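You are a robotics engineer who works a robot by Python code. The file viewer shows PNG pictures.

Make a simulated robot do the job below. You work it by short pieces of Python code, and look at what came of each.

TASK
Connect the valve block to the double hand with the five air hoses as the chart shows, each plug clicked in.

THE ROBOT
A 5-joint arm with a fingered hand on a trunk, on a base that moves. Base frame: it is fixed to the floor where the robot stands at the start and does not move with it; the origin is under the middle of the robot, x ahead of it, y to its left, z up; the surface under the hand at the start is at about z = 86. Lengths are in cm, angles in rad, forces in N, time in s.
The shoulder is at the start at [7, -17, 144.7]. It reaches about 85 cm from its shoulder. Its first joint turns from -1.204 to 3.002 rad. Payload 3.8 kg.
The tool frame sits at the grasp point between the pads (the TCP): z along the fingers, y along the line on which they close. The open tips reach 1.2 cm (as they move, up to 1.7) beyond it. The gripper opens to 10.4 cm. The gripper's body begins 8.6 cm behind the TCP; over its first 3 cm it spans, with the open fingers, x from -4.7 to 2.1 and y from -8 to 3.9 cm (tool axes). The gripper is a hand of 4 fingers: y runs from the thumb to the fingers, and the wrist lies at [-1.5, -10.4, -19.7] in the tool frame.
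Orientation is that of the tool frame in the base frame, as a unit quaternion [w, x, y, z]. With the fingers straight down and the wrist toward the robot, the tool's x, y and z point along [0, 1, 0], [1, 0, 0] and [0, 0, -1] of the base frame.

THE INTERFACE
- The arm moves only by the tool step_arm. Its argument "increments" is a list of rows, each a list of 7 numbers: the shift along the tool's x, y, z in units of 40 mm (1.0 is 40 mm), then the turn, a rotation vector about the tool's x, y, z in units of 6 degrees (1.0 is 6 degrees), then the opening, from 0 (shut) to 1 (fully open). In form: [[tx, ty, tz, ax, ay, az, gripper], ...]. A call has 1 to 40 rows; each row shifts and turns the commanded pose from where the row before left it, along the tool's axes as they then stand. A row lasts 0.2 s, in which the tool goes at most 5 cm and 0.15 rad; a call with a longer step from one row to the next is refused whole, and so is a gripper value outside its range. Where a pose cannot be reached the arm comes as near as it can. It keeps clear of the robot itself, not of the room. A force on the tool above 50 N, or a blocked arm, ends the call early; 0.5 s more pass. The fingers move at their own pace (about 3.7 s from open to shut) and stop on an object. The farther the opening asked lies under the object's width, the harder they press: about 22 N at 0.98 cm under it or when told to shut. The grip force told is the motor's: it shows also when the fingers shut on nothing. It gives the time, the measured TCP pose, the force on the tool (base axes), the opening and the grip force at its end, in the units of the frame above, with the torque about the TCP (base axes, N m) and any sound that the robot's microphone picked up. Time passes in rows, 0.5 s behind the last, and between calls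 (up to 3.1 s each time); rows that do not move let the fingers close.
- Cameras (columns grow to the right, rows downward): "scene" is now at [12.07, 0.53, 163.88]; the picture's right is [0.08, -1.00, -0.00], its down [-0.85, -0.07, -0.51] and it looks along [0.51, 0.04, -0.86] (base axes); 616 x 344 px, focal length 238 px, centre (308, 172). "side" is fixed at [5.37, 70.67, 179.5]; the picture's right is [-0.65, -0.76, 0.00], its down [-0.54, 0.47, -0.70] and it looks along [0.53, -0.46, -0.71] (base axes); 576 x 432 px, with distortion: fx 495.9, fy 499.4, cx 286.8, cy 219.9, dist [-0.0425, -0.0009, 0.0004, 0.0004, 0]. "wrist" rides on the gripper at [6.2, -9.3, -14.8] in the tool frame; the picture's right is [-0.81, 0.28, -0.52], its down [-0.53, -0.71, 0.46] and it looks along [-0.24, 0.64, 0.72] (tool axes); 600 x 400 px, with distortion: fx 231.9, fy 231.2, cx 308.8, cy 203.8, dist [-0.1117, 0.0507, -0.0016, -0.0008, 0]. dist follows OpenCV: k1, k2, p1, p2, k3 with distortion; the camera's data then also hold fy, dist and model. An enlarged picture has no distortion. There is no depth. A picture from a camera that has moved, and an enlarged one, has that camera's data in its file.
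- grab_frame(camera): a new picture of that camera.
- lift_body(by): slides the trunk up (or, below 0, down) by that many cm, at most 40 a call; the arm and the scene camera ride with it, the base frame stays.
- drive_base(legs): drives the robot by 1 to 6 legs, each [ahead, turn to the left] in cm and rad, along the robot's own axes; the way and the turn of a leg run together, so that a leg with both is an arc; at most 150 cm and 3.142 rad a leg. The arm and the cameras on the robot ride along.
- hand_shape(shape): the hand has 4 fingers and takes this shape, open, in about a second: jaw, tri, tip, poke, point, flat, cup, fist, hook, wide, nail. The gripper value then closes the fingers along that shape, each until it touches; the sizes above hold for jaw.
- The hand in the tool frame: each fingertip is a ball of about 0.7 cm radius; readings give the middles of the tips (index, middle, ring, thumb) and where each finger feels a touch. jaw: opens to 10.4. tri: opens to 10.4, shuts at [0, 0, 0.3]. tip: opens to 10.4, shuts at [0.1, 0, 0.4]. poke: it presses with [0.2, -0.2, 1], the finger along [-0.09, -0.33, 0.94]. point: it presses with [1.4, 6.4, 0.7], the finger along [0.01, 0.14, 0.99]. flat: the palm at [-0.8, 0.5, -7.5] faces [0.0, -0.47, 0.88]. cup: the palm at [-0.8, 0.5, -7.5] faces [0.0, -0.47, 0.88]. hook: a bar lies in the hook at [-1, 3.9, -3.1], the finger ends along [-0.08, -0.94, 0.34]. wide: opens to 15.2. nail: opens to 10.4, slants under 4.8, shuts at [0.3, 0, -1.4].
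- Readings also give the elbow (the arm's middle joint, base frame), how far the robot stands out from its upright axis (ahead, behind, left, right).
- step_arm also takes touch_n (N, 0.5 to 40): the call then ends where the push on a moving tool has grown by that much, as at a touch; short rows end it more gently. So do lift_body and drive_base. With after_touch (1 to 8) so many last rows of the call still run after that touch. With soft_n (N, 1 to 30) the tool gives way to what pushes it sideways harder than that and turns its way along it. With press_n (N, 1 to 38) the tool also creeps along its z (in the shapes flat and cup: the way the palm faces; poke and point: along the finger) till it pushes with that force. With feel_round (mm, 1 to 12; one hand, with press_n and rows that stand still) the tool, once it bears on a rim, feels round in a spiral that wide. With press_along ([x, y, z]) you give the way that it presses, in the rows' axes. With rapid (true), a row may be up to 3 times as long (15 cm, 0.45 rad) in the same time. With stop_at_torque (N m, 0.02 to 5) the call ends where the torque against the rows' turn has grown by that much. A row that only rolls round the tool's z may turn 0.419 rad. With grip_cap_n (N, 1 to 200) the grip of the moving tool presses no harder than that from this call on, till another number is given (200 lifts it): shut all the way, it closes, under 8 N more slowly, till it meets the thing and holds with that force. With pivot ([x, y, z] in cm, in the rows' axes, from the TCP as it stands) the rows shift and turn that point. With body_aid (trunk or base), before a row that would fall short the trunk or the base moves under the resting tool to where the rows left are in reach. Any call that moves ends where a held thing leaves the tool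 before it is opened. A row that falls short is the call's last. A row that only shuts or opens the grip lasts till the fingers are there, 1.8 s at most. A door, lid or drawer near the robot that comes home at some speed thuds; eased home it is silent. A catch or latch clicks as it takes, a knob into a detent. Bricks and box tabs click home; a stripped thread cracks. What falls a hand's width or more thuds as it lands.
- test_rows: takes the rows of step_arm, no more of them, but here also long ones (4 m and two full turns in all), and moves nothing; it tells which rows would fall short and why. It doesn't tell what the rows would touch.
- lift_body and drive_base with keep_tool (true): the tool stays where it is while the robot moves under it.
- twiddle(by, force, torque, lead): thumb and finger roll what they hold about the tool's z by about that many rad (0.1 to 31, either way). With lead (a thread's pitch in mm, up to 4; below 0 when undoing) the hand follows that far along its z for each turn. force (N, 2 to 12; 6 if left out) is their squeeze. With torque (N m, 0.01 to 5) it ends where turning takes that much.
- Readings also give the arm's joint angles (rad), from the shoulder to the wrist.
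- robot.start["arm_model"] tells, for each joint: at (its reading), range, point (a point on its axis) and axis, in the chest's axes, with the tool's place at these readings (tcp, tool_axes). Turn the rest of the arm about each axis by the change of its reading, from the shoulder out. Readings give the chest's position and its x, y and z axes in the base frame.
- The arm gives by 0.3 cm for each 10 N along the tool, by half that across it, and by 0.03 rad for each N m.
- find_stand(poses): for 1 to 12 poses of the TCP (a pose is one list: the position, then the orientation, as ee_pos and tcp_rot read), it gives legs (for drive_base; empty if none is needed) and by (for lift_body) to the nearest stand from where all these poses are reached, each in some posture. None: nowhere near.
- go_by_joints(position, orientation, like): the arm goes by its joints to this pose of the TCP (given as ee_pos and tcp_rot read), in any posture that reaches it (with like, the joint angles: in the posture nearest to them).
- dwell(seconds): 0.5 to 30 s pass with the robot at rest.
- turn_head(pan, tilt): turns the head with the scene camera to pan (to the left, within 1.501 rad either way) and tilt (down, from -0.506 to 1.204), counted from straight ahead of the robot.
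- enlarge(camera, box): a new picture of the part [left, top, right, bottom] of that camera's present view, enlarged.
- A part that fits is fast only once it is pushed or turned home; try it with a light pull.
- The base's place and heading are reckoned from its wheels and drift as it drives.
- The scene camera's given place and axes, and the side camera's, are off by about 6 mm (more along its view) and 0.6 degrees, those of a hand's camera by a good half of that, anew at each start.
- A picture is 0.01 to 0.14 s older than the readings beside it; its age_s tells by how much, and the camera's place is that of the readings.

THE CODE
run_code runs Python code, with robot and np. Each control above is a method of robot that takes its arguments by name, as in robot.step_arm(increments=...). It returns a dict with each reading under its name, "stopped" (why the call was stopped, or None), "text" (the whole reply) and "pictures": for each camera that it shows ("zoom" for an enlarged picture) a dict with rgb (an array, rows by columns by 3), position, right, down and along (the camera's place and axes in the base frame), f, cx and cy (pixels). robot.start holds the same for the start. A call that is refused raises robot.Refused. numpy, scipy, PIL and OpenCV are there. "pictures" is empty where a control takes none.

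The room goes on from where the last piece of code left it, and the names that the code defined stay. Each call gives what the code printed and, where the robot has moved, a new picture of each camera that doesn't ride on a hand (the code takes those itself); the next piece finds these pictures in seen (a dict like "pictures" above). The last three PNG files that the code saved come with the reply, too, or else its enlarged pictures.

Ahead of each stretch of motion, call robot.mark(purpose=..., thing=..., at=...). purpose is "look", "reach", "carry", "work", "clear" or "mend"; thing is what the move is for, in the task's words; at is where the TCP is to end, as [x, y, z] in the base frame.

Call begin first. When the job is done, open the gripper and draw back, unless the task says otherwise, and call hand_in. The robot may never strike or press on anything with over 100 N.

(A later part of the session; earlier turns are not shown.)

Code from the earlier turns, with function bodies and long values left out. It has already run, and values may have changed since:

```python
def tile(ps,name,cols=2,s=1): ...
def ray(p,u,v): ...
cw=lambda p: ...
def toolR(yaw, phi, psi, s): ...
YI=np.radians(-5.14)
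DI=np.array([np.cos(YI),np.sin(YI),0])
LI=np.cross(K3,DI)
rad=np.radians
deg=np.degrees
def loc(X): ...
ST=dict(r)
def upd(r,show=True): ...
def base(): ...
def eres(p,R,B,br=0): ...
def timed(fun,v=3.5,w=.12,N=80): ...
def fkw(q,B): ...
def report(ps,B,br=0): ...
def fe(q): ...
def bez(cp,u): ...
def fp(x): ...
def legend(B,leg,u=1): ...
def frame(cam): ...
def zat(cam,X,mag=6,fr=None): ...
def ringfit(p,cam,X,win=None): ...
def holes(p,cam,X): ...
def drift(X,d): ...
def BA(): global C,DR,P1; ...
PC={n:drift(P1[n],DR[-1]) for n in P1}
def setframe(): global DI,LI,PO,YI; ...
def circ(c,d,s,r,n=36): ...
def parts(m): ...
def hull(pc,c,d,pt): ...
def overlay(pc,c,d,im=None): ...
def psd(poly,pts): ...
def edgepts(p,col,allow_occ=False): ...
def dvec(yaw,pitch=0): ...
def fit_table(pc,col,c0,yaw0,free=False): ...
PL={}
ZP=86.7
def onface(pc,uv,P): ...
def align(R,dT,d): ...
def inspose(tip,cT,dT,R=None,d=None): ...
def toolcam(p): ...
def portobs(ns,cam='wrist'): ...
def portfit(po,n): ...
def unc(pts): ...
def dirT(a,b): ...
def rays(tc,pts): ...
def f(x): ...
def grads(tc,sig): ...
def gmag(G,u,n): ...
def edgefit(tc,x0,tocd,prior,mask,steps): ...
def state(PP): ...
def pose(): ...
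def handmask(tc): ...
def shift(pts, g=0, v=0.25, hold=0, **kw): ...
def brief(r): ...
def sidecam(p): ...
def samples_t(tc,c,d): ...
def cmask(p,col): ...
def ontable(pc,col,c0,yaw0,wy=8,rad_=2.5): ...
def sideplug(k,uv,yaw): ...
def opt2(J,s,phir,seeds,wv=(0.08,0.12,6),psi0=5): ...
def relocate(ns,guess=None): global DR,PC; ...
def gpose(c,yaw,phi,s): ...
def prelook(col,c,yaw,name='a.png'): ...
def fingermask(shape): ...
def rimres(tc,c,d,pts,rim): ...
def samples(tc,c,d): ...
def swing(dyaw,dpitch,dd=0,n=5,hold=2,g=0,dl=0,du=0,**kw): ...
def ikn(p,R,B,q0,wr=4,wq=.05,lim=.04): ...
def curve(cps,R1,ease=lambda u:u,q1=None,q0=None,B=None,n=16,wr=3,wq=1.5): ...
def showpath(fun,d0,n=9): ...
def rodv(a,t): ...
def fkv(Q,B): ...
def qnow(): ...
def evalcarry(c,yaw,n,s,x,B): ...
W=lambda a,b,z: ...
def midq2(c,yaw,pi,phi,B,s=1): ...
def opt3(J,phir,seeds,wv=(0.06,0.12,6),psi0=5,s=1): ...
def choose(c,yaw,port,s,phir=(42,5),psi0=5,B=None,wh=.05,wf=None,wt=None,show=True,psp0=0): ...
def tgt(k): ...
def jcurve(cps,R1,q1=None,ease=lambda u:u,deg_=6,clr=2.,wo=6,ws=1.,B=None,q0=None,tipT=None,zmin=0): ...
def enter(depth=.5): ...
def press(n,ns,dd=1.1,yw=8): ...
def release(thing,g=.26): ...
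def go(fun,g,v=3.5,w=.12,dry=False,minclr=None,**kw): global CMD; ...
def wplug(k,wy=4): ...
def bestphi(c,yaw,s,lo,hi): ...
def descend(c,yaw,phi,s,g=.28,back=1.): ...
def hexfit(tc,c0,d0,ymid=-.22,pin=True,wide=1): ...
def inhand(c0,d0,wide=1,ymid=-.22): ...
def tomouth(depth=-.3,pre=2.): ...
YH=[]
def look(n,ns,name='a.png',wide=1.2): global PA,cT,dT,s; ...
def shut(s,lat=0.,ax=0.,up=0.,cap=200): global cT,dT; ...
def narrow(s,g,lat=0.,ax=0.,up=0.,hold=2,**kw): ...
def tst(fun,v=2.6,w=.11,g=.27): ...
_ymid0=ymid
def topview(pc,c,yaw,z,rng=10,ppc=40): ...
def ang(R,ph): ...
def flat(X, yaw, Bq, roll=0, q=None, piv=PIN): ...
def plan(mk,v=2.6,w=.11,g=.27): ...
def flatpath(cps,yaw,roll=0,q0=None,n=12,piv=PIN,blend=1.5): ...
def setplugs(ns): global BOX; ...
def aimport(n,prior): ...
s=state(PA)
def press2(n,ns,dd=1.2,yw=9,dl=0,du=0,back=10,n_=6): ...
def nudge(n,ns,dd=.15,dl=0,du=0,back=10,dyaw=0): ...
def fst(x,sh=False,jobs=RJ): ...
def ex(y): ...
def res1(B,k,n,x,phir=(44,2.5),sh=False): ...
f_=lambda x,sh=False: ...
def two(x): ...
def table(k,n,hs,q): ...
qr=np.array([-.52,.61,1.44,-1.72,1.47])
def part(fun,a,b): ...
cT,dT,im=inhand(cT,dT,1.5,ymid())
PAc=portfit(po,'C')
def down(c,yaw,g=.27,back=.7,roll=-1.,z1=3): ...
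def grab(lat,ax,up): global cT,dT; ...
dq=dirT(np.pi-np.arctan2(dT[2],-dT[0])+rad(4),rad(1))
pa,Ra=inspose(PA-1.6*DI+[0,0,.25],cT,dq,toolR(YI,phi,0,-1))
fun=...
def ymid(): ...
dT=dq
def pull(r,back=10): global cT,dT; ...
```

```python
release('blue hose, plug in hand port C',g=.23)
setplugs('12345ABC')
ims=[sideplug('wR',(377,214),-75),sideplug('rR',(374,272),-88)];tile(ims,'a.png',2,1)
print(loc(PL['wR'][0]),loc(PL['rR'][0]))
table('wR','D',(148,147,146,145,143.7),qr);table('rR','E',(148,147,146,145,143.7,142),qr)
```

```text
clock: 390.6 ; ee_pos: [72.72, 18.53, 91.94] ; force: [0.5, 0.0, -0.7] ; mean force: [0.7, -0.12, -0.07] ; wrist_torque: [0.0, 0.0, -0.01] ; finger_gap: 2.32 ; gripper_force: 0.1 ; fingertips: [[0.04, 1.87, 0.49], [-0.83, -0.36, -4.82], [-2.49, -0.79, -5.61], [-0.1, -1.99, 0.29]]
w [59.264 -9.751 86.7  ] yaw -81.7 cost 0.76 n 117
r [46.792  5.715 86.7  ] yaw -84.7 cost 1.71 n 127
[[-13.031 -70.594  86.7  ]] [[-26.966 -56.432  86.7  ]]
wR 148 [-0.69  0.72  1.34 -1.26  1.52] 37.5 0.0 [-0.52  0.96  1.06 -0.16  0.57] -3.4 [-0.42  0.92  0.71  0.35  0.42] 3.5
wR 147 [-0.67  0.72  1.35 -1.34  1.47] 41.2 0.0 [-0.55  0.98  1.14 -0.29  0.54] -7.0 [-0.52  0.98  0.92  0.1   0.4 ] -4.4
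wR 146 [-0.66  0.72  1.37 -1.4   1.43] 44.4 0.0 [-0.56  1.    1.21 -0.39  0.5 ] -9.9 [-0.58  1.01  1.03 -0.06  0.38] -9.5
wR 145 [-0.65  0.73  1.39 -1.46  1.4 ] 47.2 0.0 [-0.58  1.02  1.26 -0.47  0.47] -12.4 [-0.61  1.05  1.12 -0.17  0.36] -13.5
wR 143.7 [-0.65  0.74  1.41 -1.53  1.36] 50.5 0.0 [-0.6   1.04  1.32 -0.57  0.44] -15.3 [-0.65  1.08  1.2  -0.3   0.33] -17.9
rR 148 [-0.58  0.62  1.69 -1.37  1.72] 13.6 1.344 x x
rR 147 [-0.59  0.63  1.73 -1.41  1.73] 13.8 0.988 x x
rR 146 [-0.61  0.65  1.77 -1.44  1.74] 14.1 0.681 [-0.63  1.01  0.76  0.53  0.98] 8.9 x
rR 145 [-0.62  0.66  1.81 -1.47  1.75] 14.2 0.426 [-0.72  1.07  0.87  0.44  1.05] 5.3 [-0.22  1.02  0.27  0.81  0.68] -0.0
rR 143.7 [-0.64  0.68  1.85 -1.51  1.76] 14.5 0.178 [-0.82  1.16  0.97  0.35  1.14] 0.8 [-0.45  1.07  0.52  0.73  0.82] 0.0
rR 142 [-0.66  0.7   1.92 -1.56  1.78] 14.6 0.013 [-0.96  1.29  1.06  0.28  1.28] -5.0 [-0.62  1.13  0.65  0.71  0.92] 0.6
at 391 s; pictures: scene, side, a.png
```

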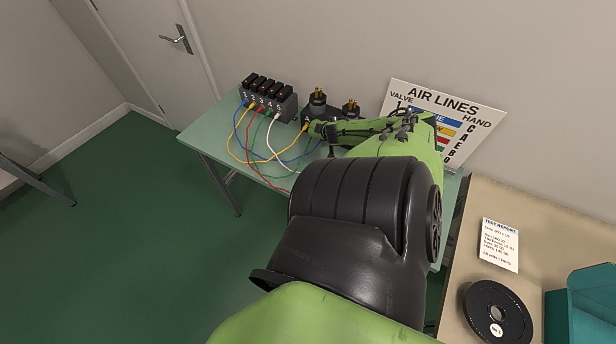

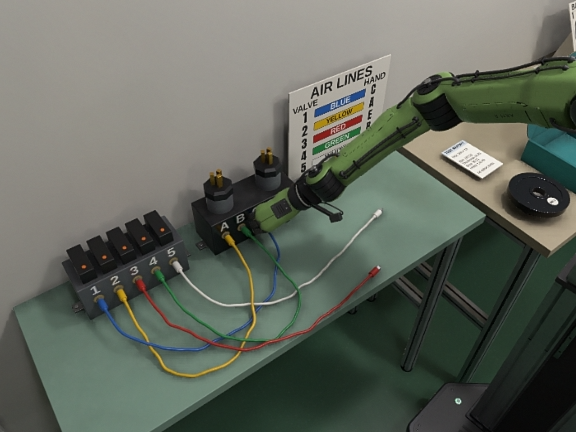

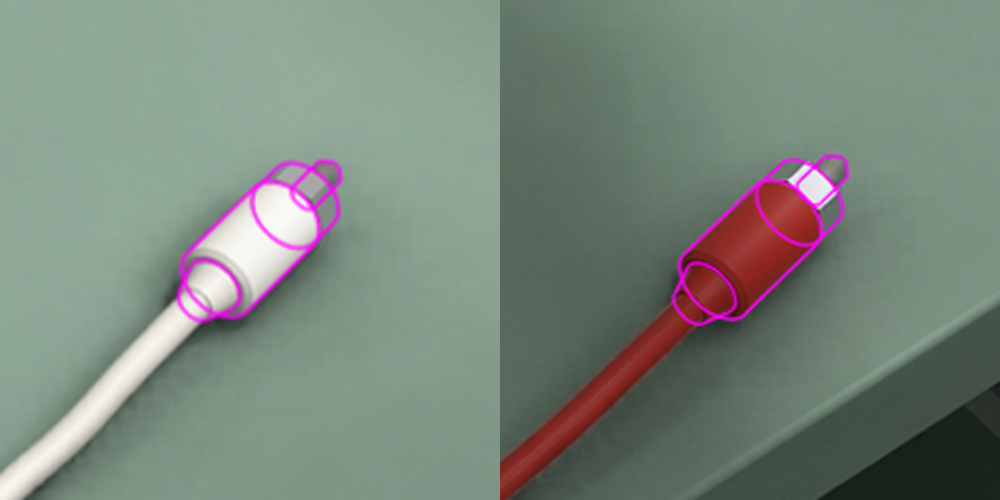

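```python
r=upd(robot.lift_body(by=2.6),False);brief(r)
c,yaw=PL['wR'];d=dvec(yaw);p,R=pose();Bq=base()
qg=flat(c+[0,0,.2],yaw,Bq,0,qr)[0]
qh=flat(c-1.2*d+[0,0,3.8],yaw,Bq,0,qg)[0];ph_,Rh=fkw(qh,base())
fun=plan(lambda q0:jcurve([p+[-2,0,2.5],W(-9,-52,97.5),W(-12.5,-65,95),ph_],Rh,q1=qh,clr=2.4,wo=4,zmin=90,ease=lambda u:np.clip((u-.05)/.95,0,1),q0=q0),2.6,.11,.23)
showpath(fun,dirT(np.pi-rad(44),0),7)
robot.mark(purpose='reach',thing='white hose, hand-side plug',at=(c+[0,0,.4]).round(1).tolist())
r=go(fun,lambda u:np.where(u<.3,.23,.27),v=2.6,w=.11,minclr=.3)
im=wplug('wR');tile([im,frame('wrist'),zat('side',PC['B']-2*DI)],'a.png',3,1)
```

```text
clock: 391.6 ; ee_pos: [72.9, 18.5, 94.56] ; force: [-0.1, -0.7, 0.5] ; wrist_torque: [0.0, 0.0, 0.0] ; finger_gap: 2.32 ; gripper_force: 0.1 ; fingertips: [[0.04, 1.87, 0.49], [-0.83, -0.36, -4.82], [-2.49, -0.79, -5.61], [-0.1, -1.99, 0.29]]
16 every row is in reach fingertips at the last pose, as now bent (base frame): [[61.0, -8.3, 90.3], [58.2, -5.0,
[ -2.4 -41.1  94.7] [-0.49  1.03  1.13 -0.28  0.52] [-4. -4. -4.] 1.3
[ -4.1 -42.8  96.1] [-0.58  1.08  1.33 -0.58  0.7 ] [-14.  -3.  -6.] 2.6
[ -6.2 -47.1  96.4] [-0.66  1.09  1.49 -0.9   0.88] [-27.  -1.  -7.] 4.7
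[ -8.6 -53.   96.1] [-0.71  1.04  1.6  -1.18  1.03] [-41.   2.  -6.] 6.8
[-10.7 -59.3  95.1] [-0.73  0.95  1.64 -1.4   1.15] [-55.   4.  -5.] 7.9
[-12.3 -65.1  93.3] [-0.7   0.85  1.58 -1.53  1.24] [-69.   7.  -3.] 6.1
[-13.2 -69.2  90.7] [-0.62  0.75  1.43 -1.6   1.32] [-82.   8.  -0.] 3.5
rows 16 qmin [-0.729  0.748  1.179 -1.595  0.556] qmax [-0.512  1.094  1.639 -0.348  1.32 ] dq 0.16 hand clr 1.68 arm clr 11.6 e 0.0
clock: 395.2 ; ee_pos: [59.01, -8.13, 90.61] ; force: [0.5, -0.3, -0.3] ; wrist_torque: [0.01, -0.02, 0.0] ; finger_gap: 3.04 ; gripper_force: 0.1 ; fingertips: [[0.02, 2.07, 0.31], [-0.83, -0.36, -4.82], [-2.49, -0.79, -5.61], [-0.04, -2.21, 0.31]]
err [-0.159 -0.012 -0.052] [-0.318  0.191 -0.314]
w [ 59.596 -10.693  86.7  ] yaw -79.9 cost 1.19 n 70
was [59.264 -9.751 86.7  ] -81.7
at 395 s; pictures: scene, side, a.png
```

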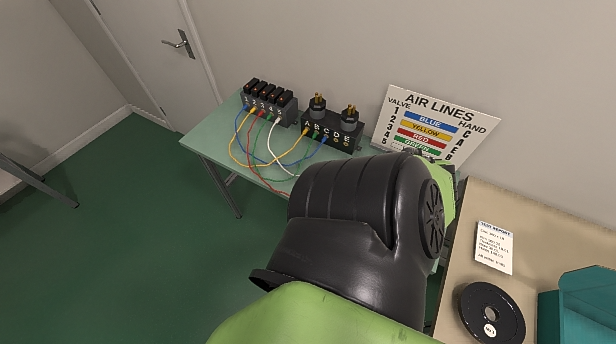

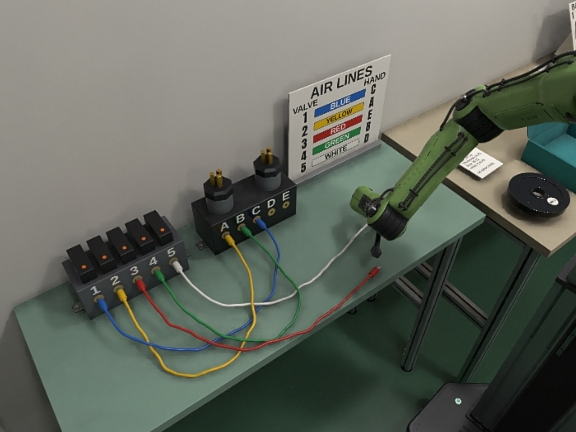

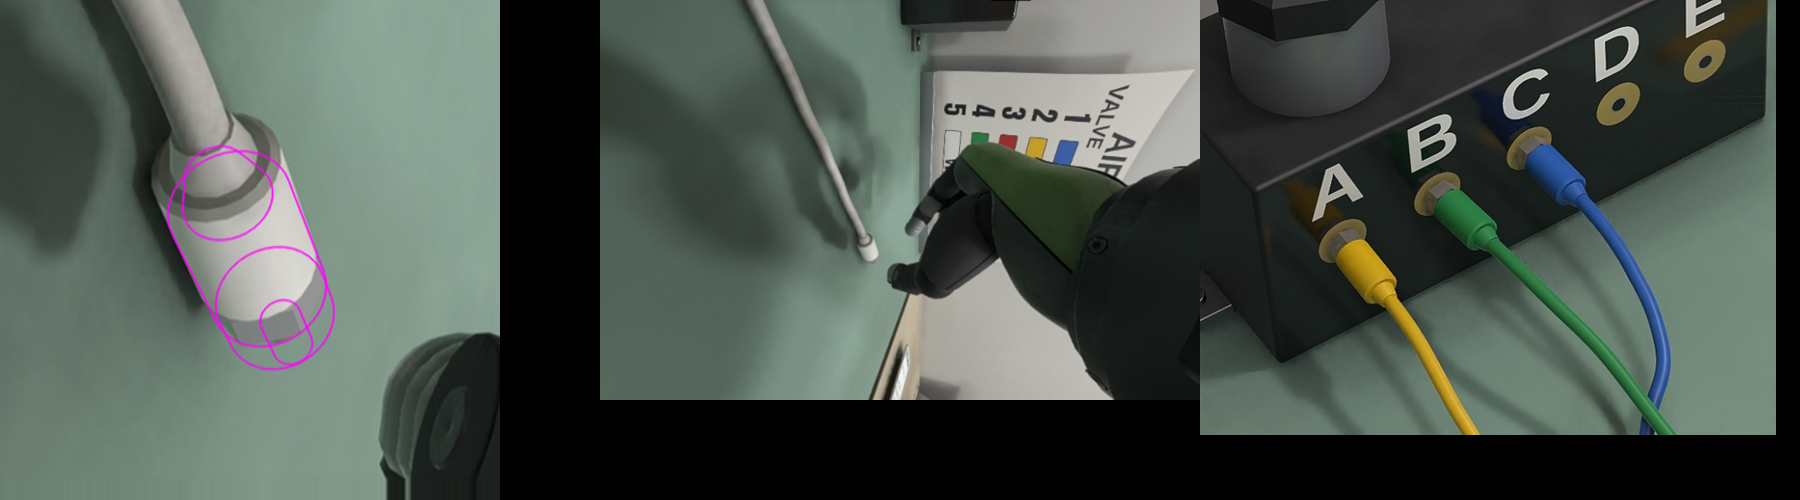

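```python
PL['wR']=(c,yaw)
def wplug2(k):
    c,yaw=PL[k];pz=cw(zat('wrist',c));m=np.ones(pz['rgb'].shape[:2],bool)
    x,E,cost=edgefit(pz,np.r_[c[:2],ZP,yaw],lambda x:(x[:3],dvec(x[3])),lambda x:np.array([(x[2]-ZP)/.05]*6),m,[.25,.25,.05,.05])
    print(x[:3],deg(x[3]),cost,len(E),'was',c,deg(yaw));return np.r_[x[:2],ZP],x[3],cost,overlay(pz,x[:3],dvec(x[3]))
c2,y2,cost,im=wplug2('wR');tile([im],'b.png',1,1)
if cost<.8 and np.linalg.norm(c2-c)<.6: c,yaw=c2,y2
phi=down(c,yaw,g=.27,back=.4,z1=2.6);print(deg(phi))
cc,yy=prelook('w',c,yaw)
```

```text
code31:41: RuntimeWarning: divide by zero encountered in scalar divide
  return x,E[ok],so.cost/ok.sum()
[59.081 -9.561 86.7  ] -81.35341728291651 inf 0 was [59.264 -9.751 86.7  ] -81.6671919950579
11 every row is in reach fingertips at the last pose, as now bent (base frame): [[61.5, -9.5, 86.5], [58.6, -6.8,
rows 11 qmin [-0.636  0.713  1.334 -1.597  1.316] qmax [-0.615  0.744  1.42  -1.39   1.398] dq 0.03 hand clr -0.32 arm clr 10.0 e 0.0
clock: 398.1 ; ee_pos: [59.37, -9.54, 87.1] ; force: [0.0, -0.2, 0.0] ; wrist_torque: [-0.03, -0.01, -0.03] ; finger_gap: 2.38 ; gripper_force: 5.6 ; fingertips: [[0.11, 1.47, 0.32], [-0.78, -0.47, -5.05], [-2.52, -0.7, -5.75], [-0.04, -1.46, 0.17]] ; touch: [[0.37, 1.57, 1.09], -, -, -] ; stopped in row 11: the force on the tool changed by as much as was asked; the commanded pose now lies on the row's line, as far along as the tool got
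err [ 0.184 -0.026  0.099] [-0.249 -0.173  0.247]
along -0.03 lat 0.17 up 0.01
45.372824447253535
plug [59.326 -9.509 86.811] yaw -82.1 tool [ 0.192 -0.158  0.085] dyaw -0.6 axial 0.27 lat 0.01 up -0.07 cost 0.29
at 398 s; pictures: scene, side, b.png, a.png
```

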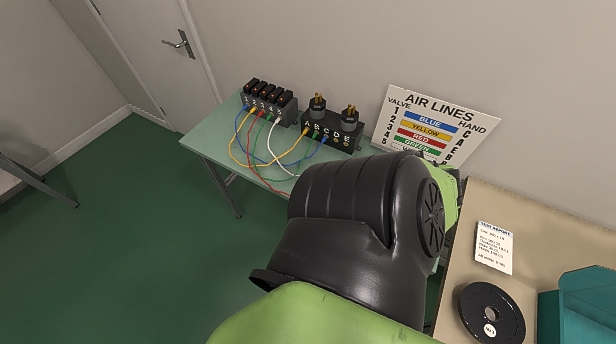

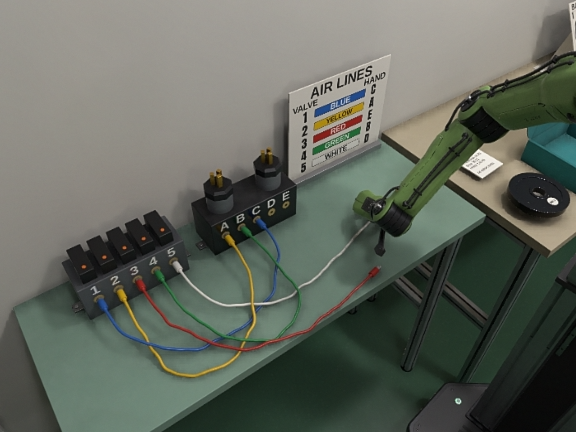

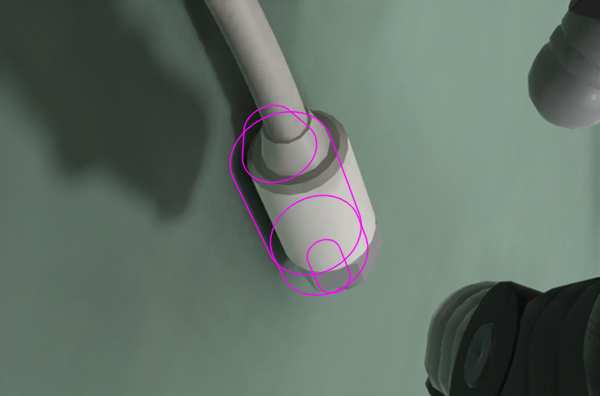

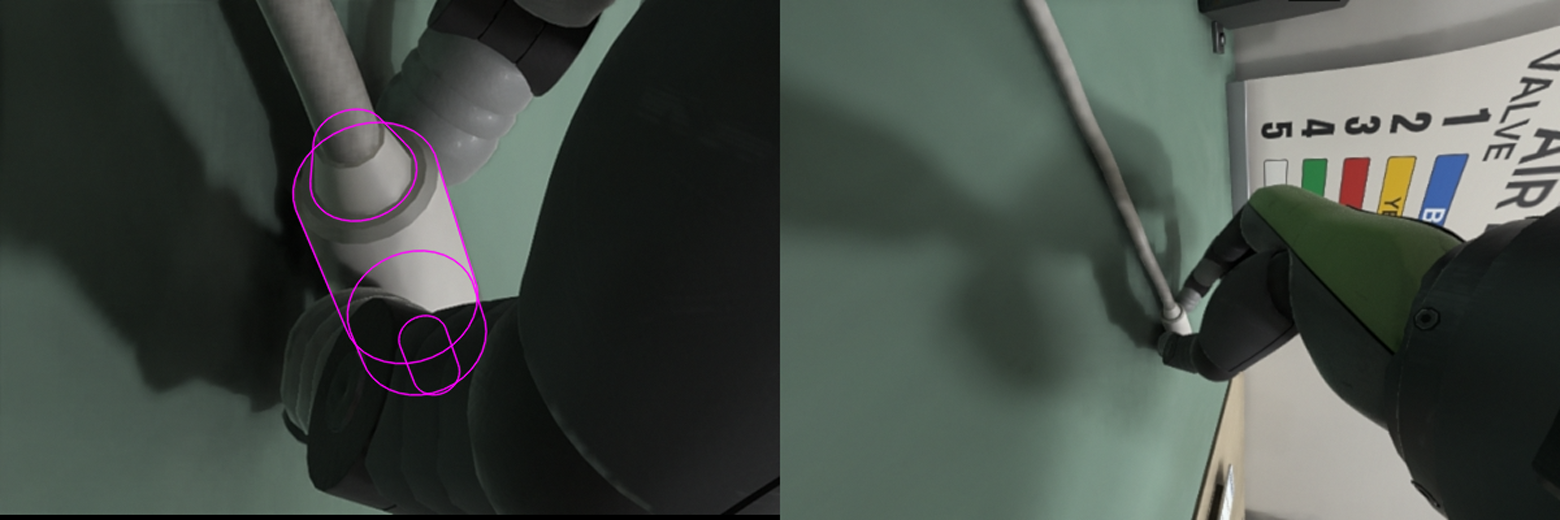

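```python
ok=shut(-1,lat=-.05,ax=-.2,up=-.1)
cT,dT,im=inhand(cT,dT,1.3,ymid())
p,R=pose();PA=PAc-4.5*LI+[0,0,.1]-.1*LI
dq=dirT(np.pi-np.arctan2(dT[2],-dT[0])+rad(4),rad(0))
pa,Ra=inspose(PA-1.6*DI+[0,0,.35],cT,dq,toolR(YI,phi,0,-1))
full=plan(lambda q0:jcurve([p+[0,0,6],W(-11,-66,98),W(-8.5,-55,99),W(-7.5,-47,97),pa],Ra,clr=2.3,wo=3,zmin=90,tipT=cT+2.78*dT,ease=lambda u:np.clip((u-.08)/.87,0,1),q0=q0),1.8,.1,0)
showpath(full,dT,9)
```

```text
clock: 399.3 ; ee_pos: [59.39, -9.36, 87.04] ; force: [-0.1, -0.3, 2.0] ; mean force: [-0.22, -0.91, 3.14] ; wrist_torque: [-0.02, -0.06, 0.02] ; finger_gap: 1.25 ; gripper_force: 11.2 ; fingertips: [[-0.03, 1.98, 0.39], [-0.84, -0.41, -4.7], [-2.51, -0.71, -5.53], [0.04, -0.73, 0.26]] ; touch: [[0.13, 1.97, 1.07], -, -, [0.07, -0.26, 0.48]]
inhand c [ 0.084 -0.271 -0.417] phi 38.8 yaw -6.6 tip [-2.068 -0.592  1.314] axial 0.43 off [0.348 0.1   0.451] cost 0.44 n 53
inhand c [ 0.093  0.137 -0.083] phi 41.7 yaw -2.0 tip [-1.982  0.041  1.765] axial 0.25 off [0.193 0.021 0.217] cost 0.41 n 73
21 every row is in reach fingertips at the last pose, as now bent (base frame): [[70.7, 16.1, 91.2], [68.2, 14.6,
[-13.  -70.2  87. ] [-0.63  0.72  1.34 -1.4   1.4 ] [-84.   4.  -1.] -0.2
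[-12.7 -69.5  90.5] [-0.75  0.79  1.51 -1.46  1.4 ] [-78.   5.  -0.] 3.3
[-12.  -67.4  93.5] [-0.83  0.88  1.63 -1.47  1.38] [-70.   6.  -1.] 6.2
[-11.  -64.   95.5] [-0.87  0.98  1.7  -1.42  1.32] [-60.   7.  -3.] 8.3
[ -9.9 -59.7  96.7] [-0.87  1.06  1.71 -1.33  1.22] [-50.   7.  -5.] 8.6
[ -8.7 -55.1  96.9] [-0.84  1.11  1.67 -1.18  1.09] [-39.   6.  -8.] 7.1
[ -7.4 -50.8  96.2] [-0.78  1.12  1.58 -0.96  0.93] [-28.   4. -10.] 6.1
[ -6.1 -47.4  94.5] [-0.7   1.09  1.42 -0.67  0.76] [-17.   0. -11.] 3.5
[ -4.4 -45.7  91.9] [-0.59  1.01  1.19 -0.33  0.57] [-8. -4. -8.] 0.6
at 399 s; pictures: scene, side, a.png
```

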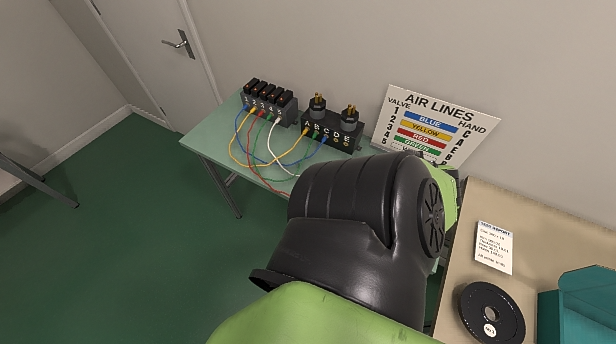

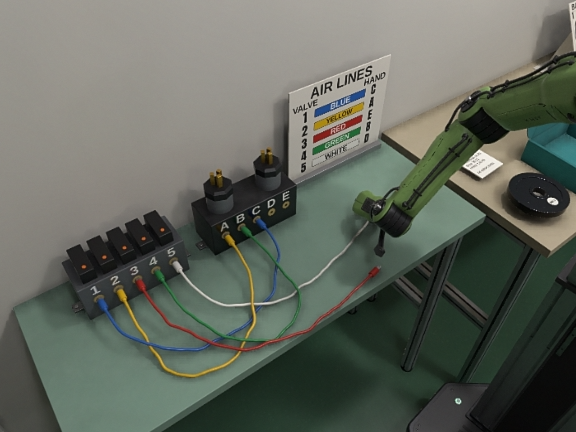

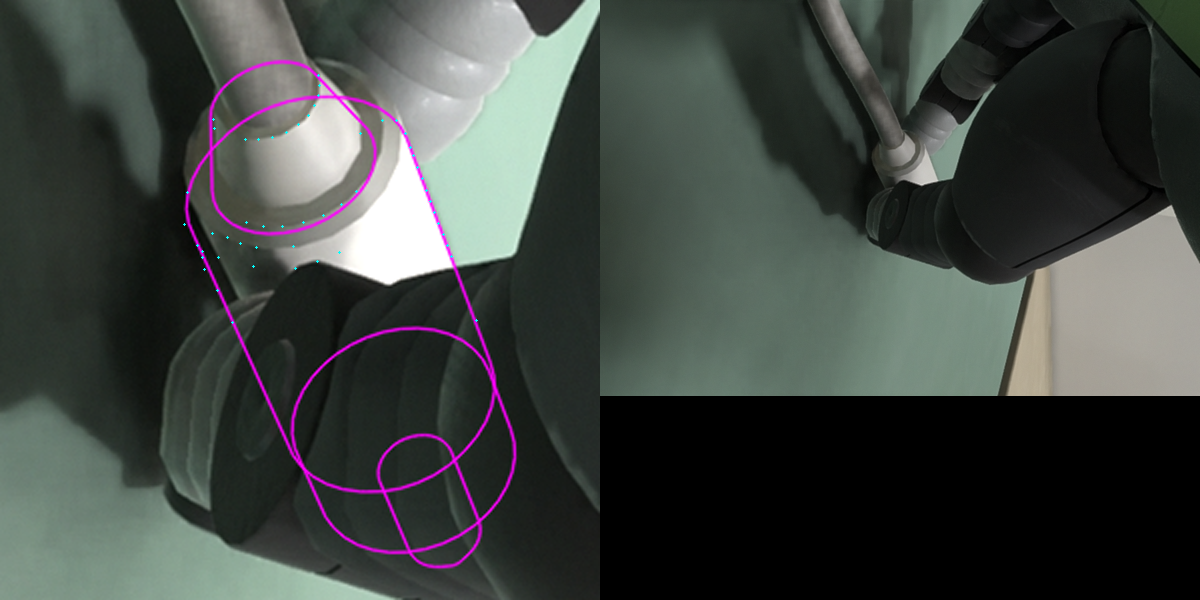

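```python
robot.mark(purpose='mend',thing='white hose, hand-side plug (loose pinch)',at=(c+[0.5,0,.4]).round(1).tolist())
r=narrow(-1,.26,lat=.5,ax=0,up=.12)
cc,yy=prelook('w',cc+.6*DI,yy)
```

```text
clock: 400.6 ; ee_pos: [59.68, -9.26, 87.07] ; force: [-0.5, -0.3, 1.9] ; mean force: [-0.61, -0.22, 1.46] ; wrist_torque: [0.02, -0.01, -0.01] ; finger_gap: 3.76 ; gripper_force: 0.0 ; fingertips: [[-0.06, 3.16, 0.43], [-0.84, -0.41, -4.7], [-2.51, -0.71, -5.53], [0.03, -2.17, 0.25]] ; touch: [[0.23, 3.34, 1.27], -, -, -]
plug [59.081 -9.616 86.697] yaw -80.2 tool [ 0.053 -0.731  0.271] dyaw 1.1 axial 0.06 lat 0.58 up -0.05 cost 0.21
at 401 s; pictures: scene, side, a.png
```

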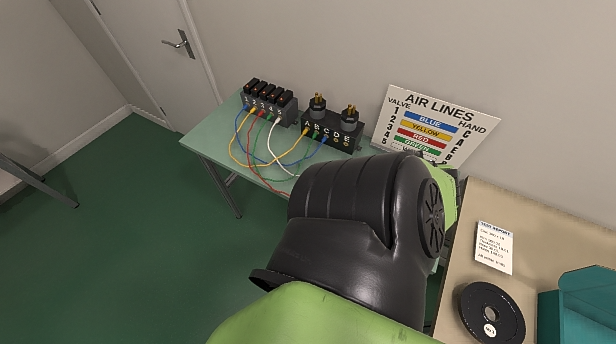

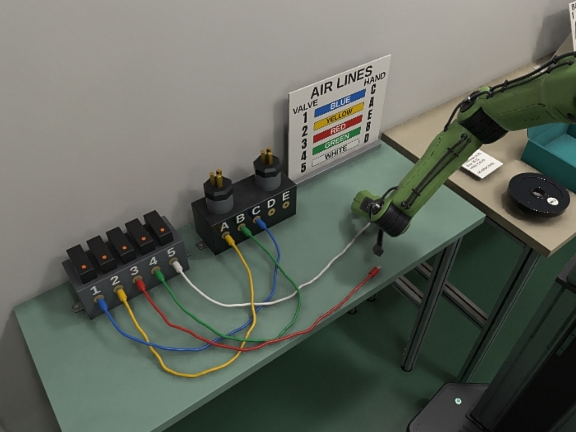

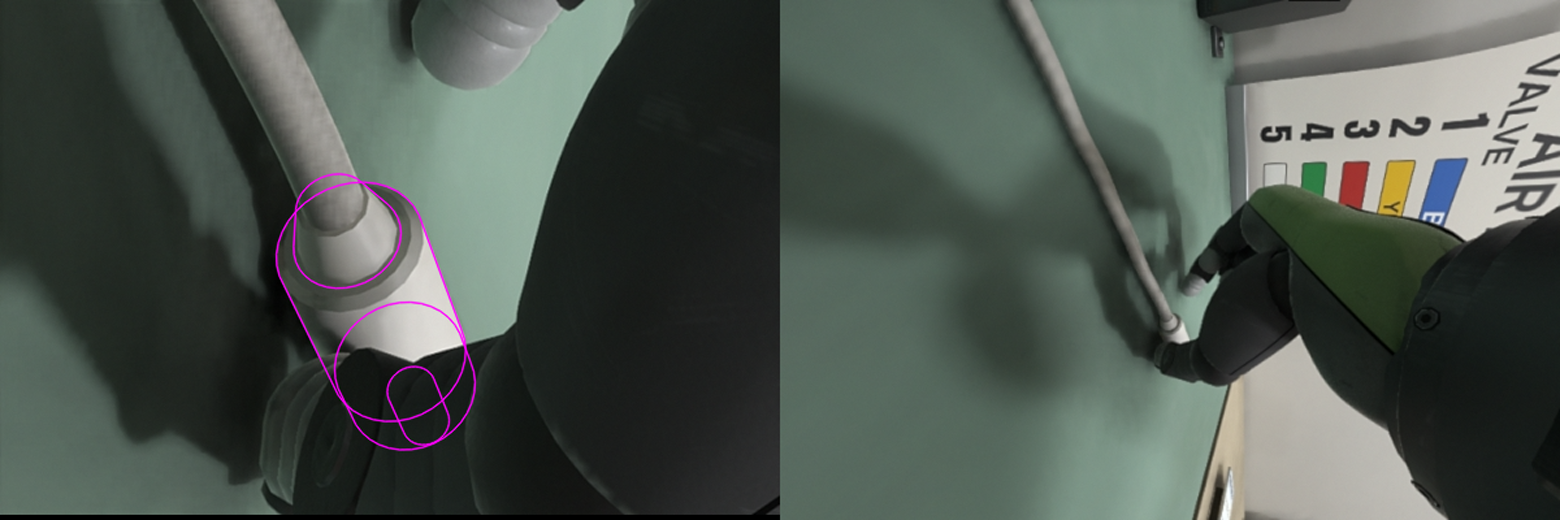

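```python
r=narrow(-1,.27,lat=-.65,ax=-.05,up=.33,hold=3)
print(pose()[0],deg(np.arcsin(pose()[1][2,1])))
cc,yy=prelook('w',cc,yy)
```

```text
clock: 401.9 ; ee_pos: [59.18, -9.44, 87.37] ; force: [-0.3, -0.1, -0.5] ; mean force: [-0.37, -0.05, -0.08] ; wrist_torque: [-0.02, 0.01, -0.02] ; finger_gap: 2.79 ; gripper_force: 0.0 ; fingertips: [[0.01, 2.19, 0.38], [-0.84, -0.41, -4.7], [-2.5, -0.66, -5.55], [0.03, -2.17, 0.25]]
[59.051 -9.502 87.258] -0.9083312688434366
plug [58.935 -9.642 86.812] yaw -80.2 tool [ 0.234 -0.129  0.401] dyaw 1.2 axial 0.08 lat -0.02 up 0.18 cost 0.20
at 402 s; pictures: scene, side, a.png
```

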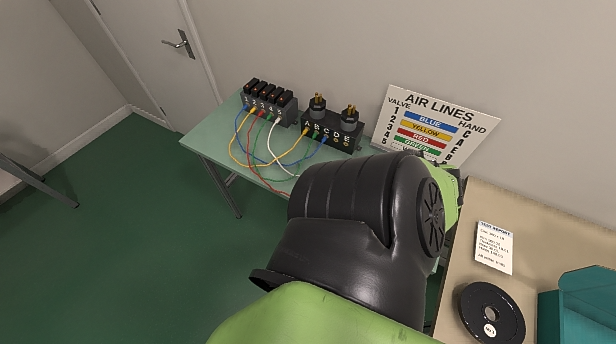

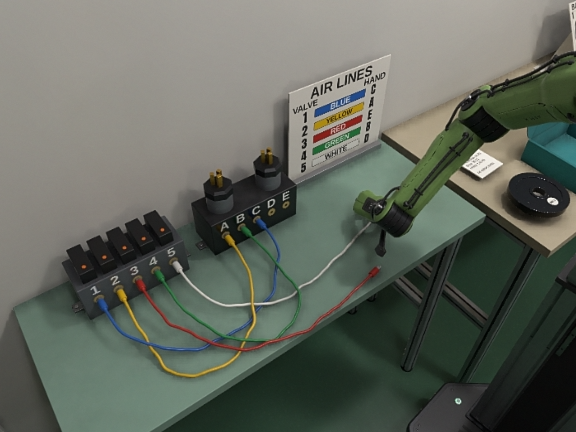

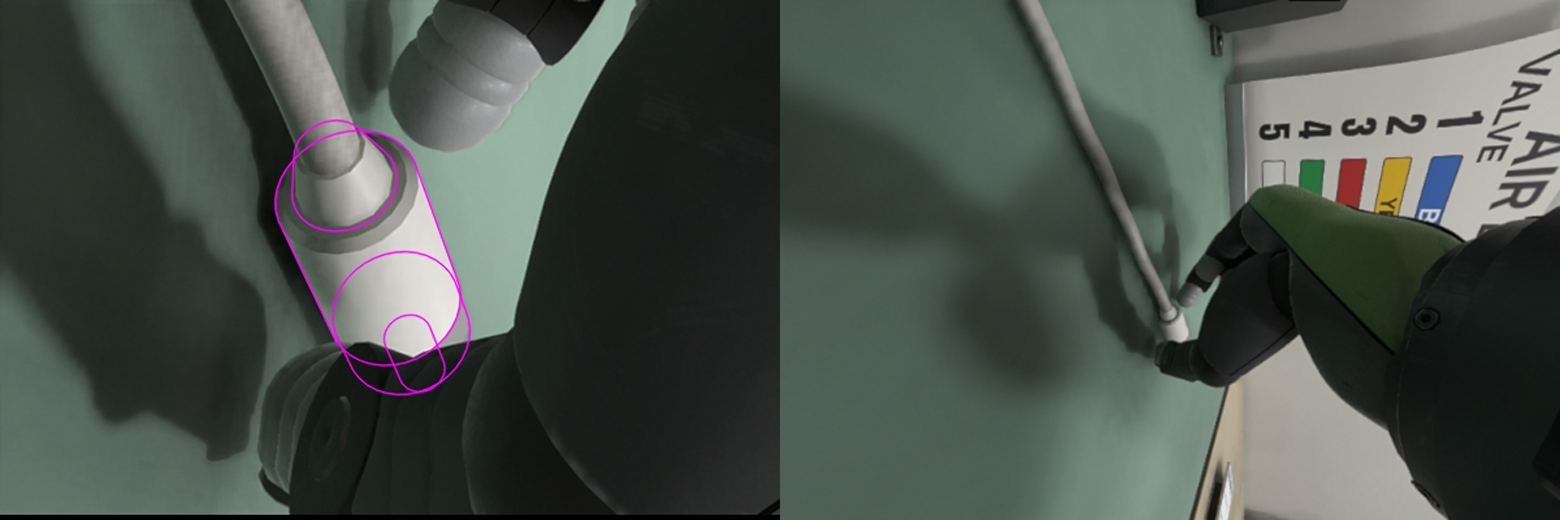

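```python
r=narrow(-1,.18,lat=-.07,ax=-.12,up=-.17)
f=np.array(ST['fingertips'])
if abs(f[0,1]+f[3,1])<.45:
    ok=shut(-1,lat=0,ax=0,up=-.05 if r['mean force'][2]<1 else 0)
    cT,dT,im=inhand(cT,dT,1.3,-.03)
```

```text
clock: 403.2 ; ee_pos: [58.94, -9.15, 87.19] ; force: [0.4, 2.9, 0.9] ; mean force: [-0.05, 0.1, 0.33] ; wrist_torque: [0.01, 0.02, 0.0] ; finger_gap: 1.56 ; gripper_force: 1.5 ; fingertips: [[0.11, 1.19, 0.34], [-0.92, -0.28, -5.26], [-2.47, -0.7, -6.01], [0.07, -1.47, 0.21]] ; touch: [[0.15, 0.58, 0.41], -, -, [0.1, -0.77, 0.26]]
clock: 404.3 ; ee_pos: [58.98, -9.19, 87.21] ; force: [-0.1, 0.8, 1.5] ; mean force: [-0.2, -0.12, 1.11] ; wrist_torque: [0.01, 0.0, -0.01] ; finger_gap: 1.11 ; gripper_force: 21.9 ; fingertips: [[0.21, 1.01, 0.35], [-0.91, -0.27, -5.77], [-2.58, -0.5, -6.44], [0.04, -1.3, 0.14]] ; touch: [[0.11, 0.69, 0.42], -, -, [0.11, -0.83, 0.24]]
inhand c [ 0.009 -0.191  0.475] phi 45.7 yaw 1.2 tip [-1.933 -0.13   2.463] axial -0.19 off [-0.041 -0.025 -0.039] cost 0.15 n 80
inhand c [-0.007 -0.161  0.517] phi 45.7 yaw 1.4 tip [-1.948 -0.091  2.505] axial -0.23 off [-0.051  0.137 -0.055] cost 0.21 n 79
at 404 s; pictures: scene, side, a.png
```

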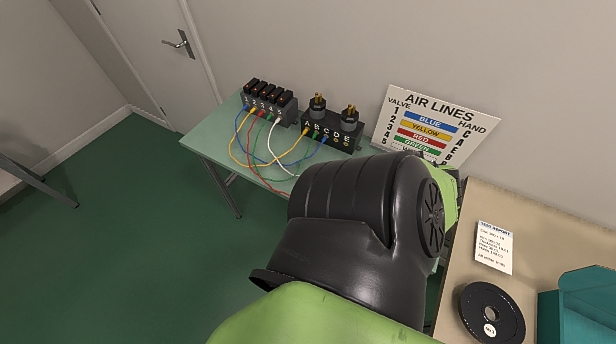

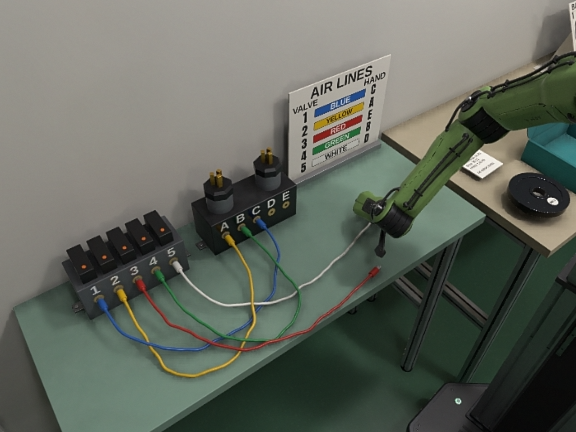

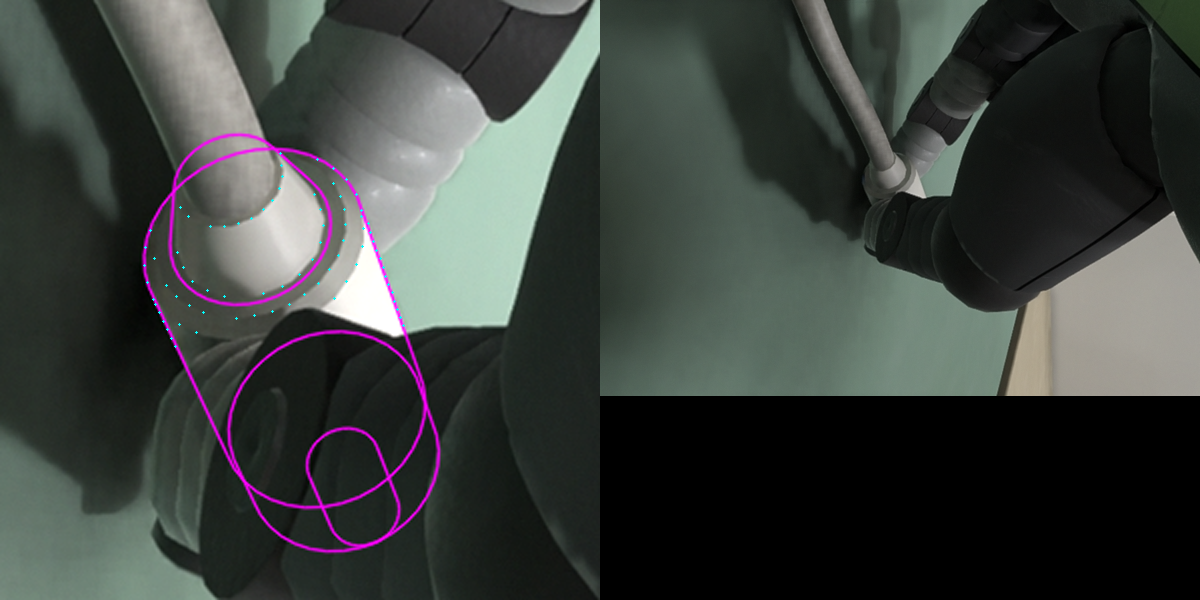

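```python
def ymid(): return .5*_ymid0()+.5*(-.1)
YH.clear()
p,R=pose()
dq=dirT(np.pi-np.arctan2(dT[2],-dT[0])+rad(4),rad(1))
pa,Ra=inspose(PA-1.6*DI+[0,0,.35],cT,dq,toolR(YI,phi,0,-1))
full=plan(lambda q0:jcurve([p+[0,0,6],W(-11,-66,98),W(-8.5,-55,99),W(-7.5,-47,97),pa],Ra,clr=2.3,wo=3,zmin=90,tipT=cT+2.78*dT,ease=lambda u:np.clip((u-.08)/.87,0,1),q0=q0),1.8,.1,0)
robot.mark(purpose='carry',thing='white hose, plug for hand port D',at=pa.round(1).tolist())
r=go(part(full,0,.6),0,v=1.8,w=.10,minclr=-.2)
dT=dq
look('D','DE',wide=1.6)
tile([frame('wrist')],'b.png',1,1.3)
```

```text
21 every row is in reach fingertips at the last pose, as now bent (base frame): [[70.1, 15.5, 91.6], [66.8, 15.7,
rows 14 qmin [-0.882  0.726  1.386 -1.48   1.087] qmax [-0.657  1.106  1.72  -1.204  1.402] dq 0.07 hand clr 0.54 arm clr 10.7 e 0.0
clock: 407.6 ; ee_pos: [64.81, 4.47, 97.07] ; force: [-0.3, -0.2, 0.2] ; wrist_torque: [-0.01, 0.02, 0.03] ; finger_gap: 1.07 ; gripper_force: 22.4 ; fingertips: [[0.1, 1.02, 0.37], [-0.96, -0.27, -5.94], [-2.52, -0.36, -6.48], [0.25, -1.31, 0.15]] ; touch: [[0.21, 0.73, 0.41], -, -, [0.17, -0.85, 0.32]]
err [-0.068 -0.075 -0.102] [ 0.187  0.087 -0.016]
D left 0.01 up -0.05 1.3 | E left -0.00 up -0.05 1.29 | 
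portfit [-0.06  -0.012 -0.024  0.002 -0.001] sd [0.109 0.03  0.051] cost 0.0
inhand c [ 0.033 -0.101  0.649] phi 44.1 yaw -1.7 tip [-1.964 -0.185  2.582] axial -0.29 off [-0.142 -0.01  -0.147] cost 0.28 n 83
PIN depth -6.38 left -12.46 up 5.32 | yaw -33.8 pitch 4.7 roll -8.5
at 408 s; pictures: scene, side, a.png, b.png
```

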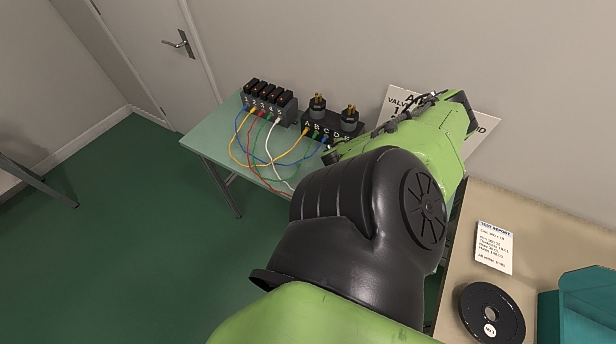

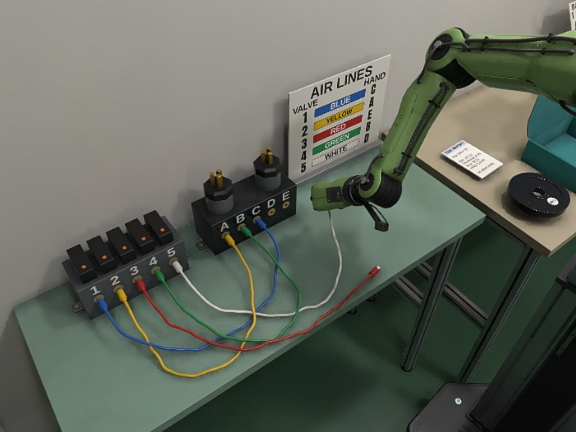

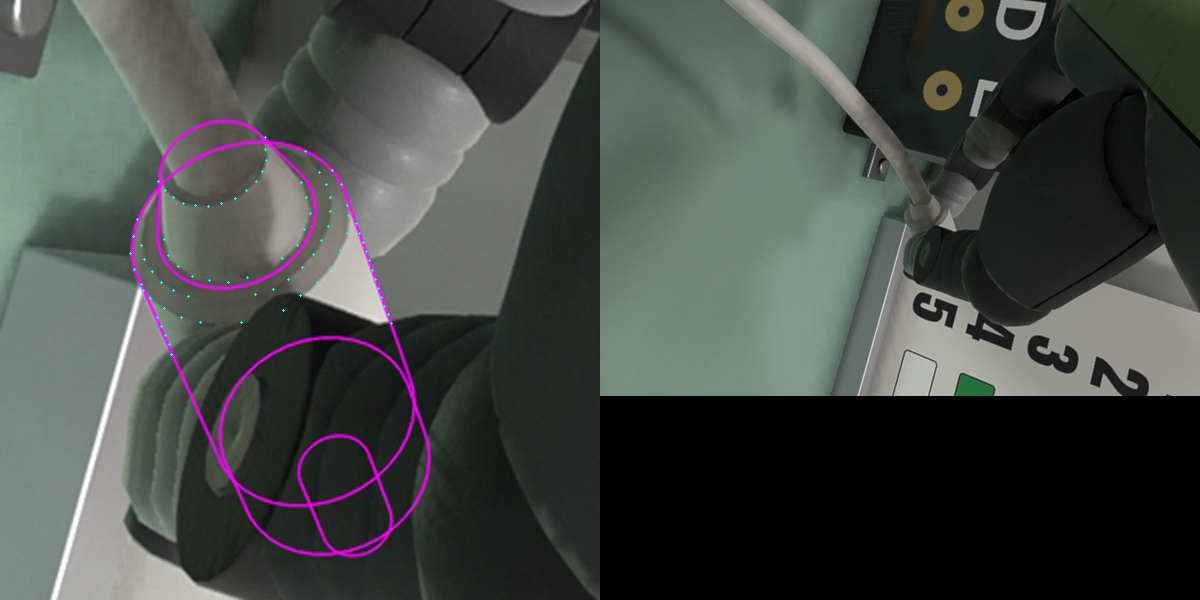

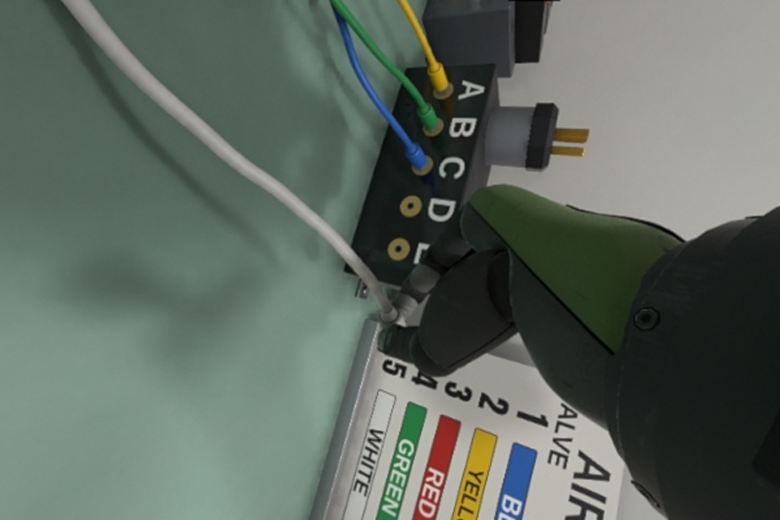

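```python
def look1(n,m,dep=-.09,name='a.png',wide=1.3):
    global PA
    po=portobs(m)
    if po:
        o,d_=ray(po[0][1],*po[0][2]);X=o+((PC[m]+dep*DI-o)@DI)/(d_@DI)*d_;PA=X+PC[n]-PC[m]+[0,0,.01];e=PA-PC[n];print('PA',np.array([e@DI,e@LI,e[2]]).round(2))
    look(n,'',name,wide)
p,R=pose()
pa,Ra=inspose(PA-1.6*DI+[0,0,.4],cT,dirT(np.pi-rad(42),rad(-1)),toolR(YI,phi,0,-1))
fun=plan(lambda q0:jcurve([W(-7.7,-51,96.6),W(-6.5,-46.3,95),pa],Ra,clr=2.3,wo=3,zmin=91,tipT=cT+2.78*dT,ease=lambda u:np.clip(u/.9,0,1),q0=q0),1.8,.1,0)
r=go(fun,0,v=1.8,w=.10,minclr=0)
look1('D','E',wide=1.6)
if abs(s[1])<.8 and abs(s[2])<.8 and ST['gripper_force']>7:
    robot.mark(purpose='work',thing='white hose, plug into hand port D',at=(pa+2.5*DI).round(1).tolist())
    tomouth(-.3,pre=2)
    look1('D','E',name='b.png')
```

```text
10 every row is in reach fingertips at the last pose, as now bent (base frame): [[70.1, 15.5, 91.6], [66.7, 15.6,
rows 10 qmin [-0.853  1.     1.245 -1.185  0.465] qmax [-0.57   1.121  1.683 -0.435  1.078] dq 0.13 hand clr 0.48 arm clr 13.0 e 0.0
clock: 409.9 ; ee_pos: [69.82, 14.52, 92.11] ; force: [-0.1, -0.7, -0.4] ; wrist_torque: [0.01, 0.05, -0.04] ; finger_gap: 1.07 ; gripper_force: 22.2 ; fingertips: [[0.1, 1.02, 0.37], [-0.96, -0.27, -5.94], [-2.52, -0.36, -6.48], [0.14, -1.31, 0.16]] ; touch: [[0.2, 0.69, 0.42], -, -, [0.2, -0.84, 0.29]]
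err [-0.045 -0.078 -0.291] [-0.074  0.184  0.19 ]
E left 0.00 up -0.03 1.19 | 
PA [-0.09 -0.01  0.02]

inhand c [ 0.128 -0.135  0.552] phi 44.1 yaw -1.6 tip [-1.866 -0.212  2.487] axial -0.16 off [-0.14   0.024 -0.143] cost 0.21 n 82
PIN depth -1.74 left -0.15 up -0.03 | yaw -0.8 pitch -2.2 roll -11.7
rows 3 qmin [-0.555  0.983  1.172 -0.408  0.366] qmax [-0.537  0.989  1.214 -0.374  0.426] dq 0.03 hand clr 0.11 arm clr 11.7 e 0.0
clock: 412.3 ; ee_pos: [71.3, 14.4, 91.9] ; force: [0.4, 0.2, -0.4] ; wrist_torque: [-0.01, -0.03, -0.02] ; finger_gap: 1.1 ; gripper_force: 22.1 ; fingertips: [[0.1, 1.02, 0.37], [-0.96, -0.27, -5.94], [-2.52, -0.36, -6.48], [0.14, -1.31, 0.16]] ; touch: [[0.17, 0.67, 0.3], -, -, [0.17, -0.83, 0.27]]
E left 0.02 up -0.18 1.22 | 
PA [-0.09  0.   -0.13]

inhand c [ 0.041 -0.193  0.513] phi 44.1 yaw -0.8 tip [-1.956 -0.232  2.447] axial -0.19 off [-0.079  0.083 -0.08 ] cost 0.24 n 77
PIN depth -0.34 left 0.03 up 0.06 | yaw 2.7 pitch -0.1 roll -13.2
at 413 s; pictures: scene, side, a.png, b.png
```

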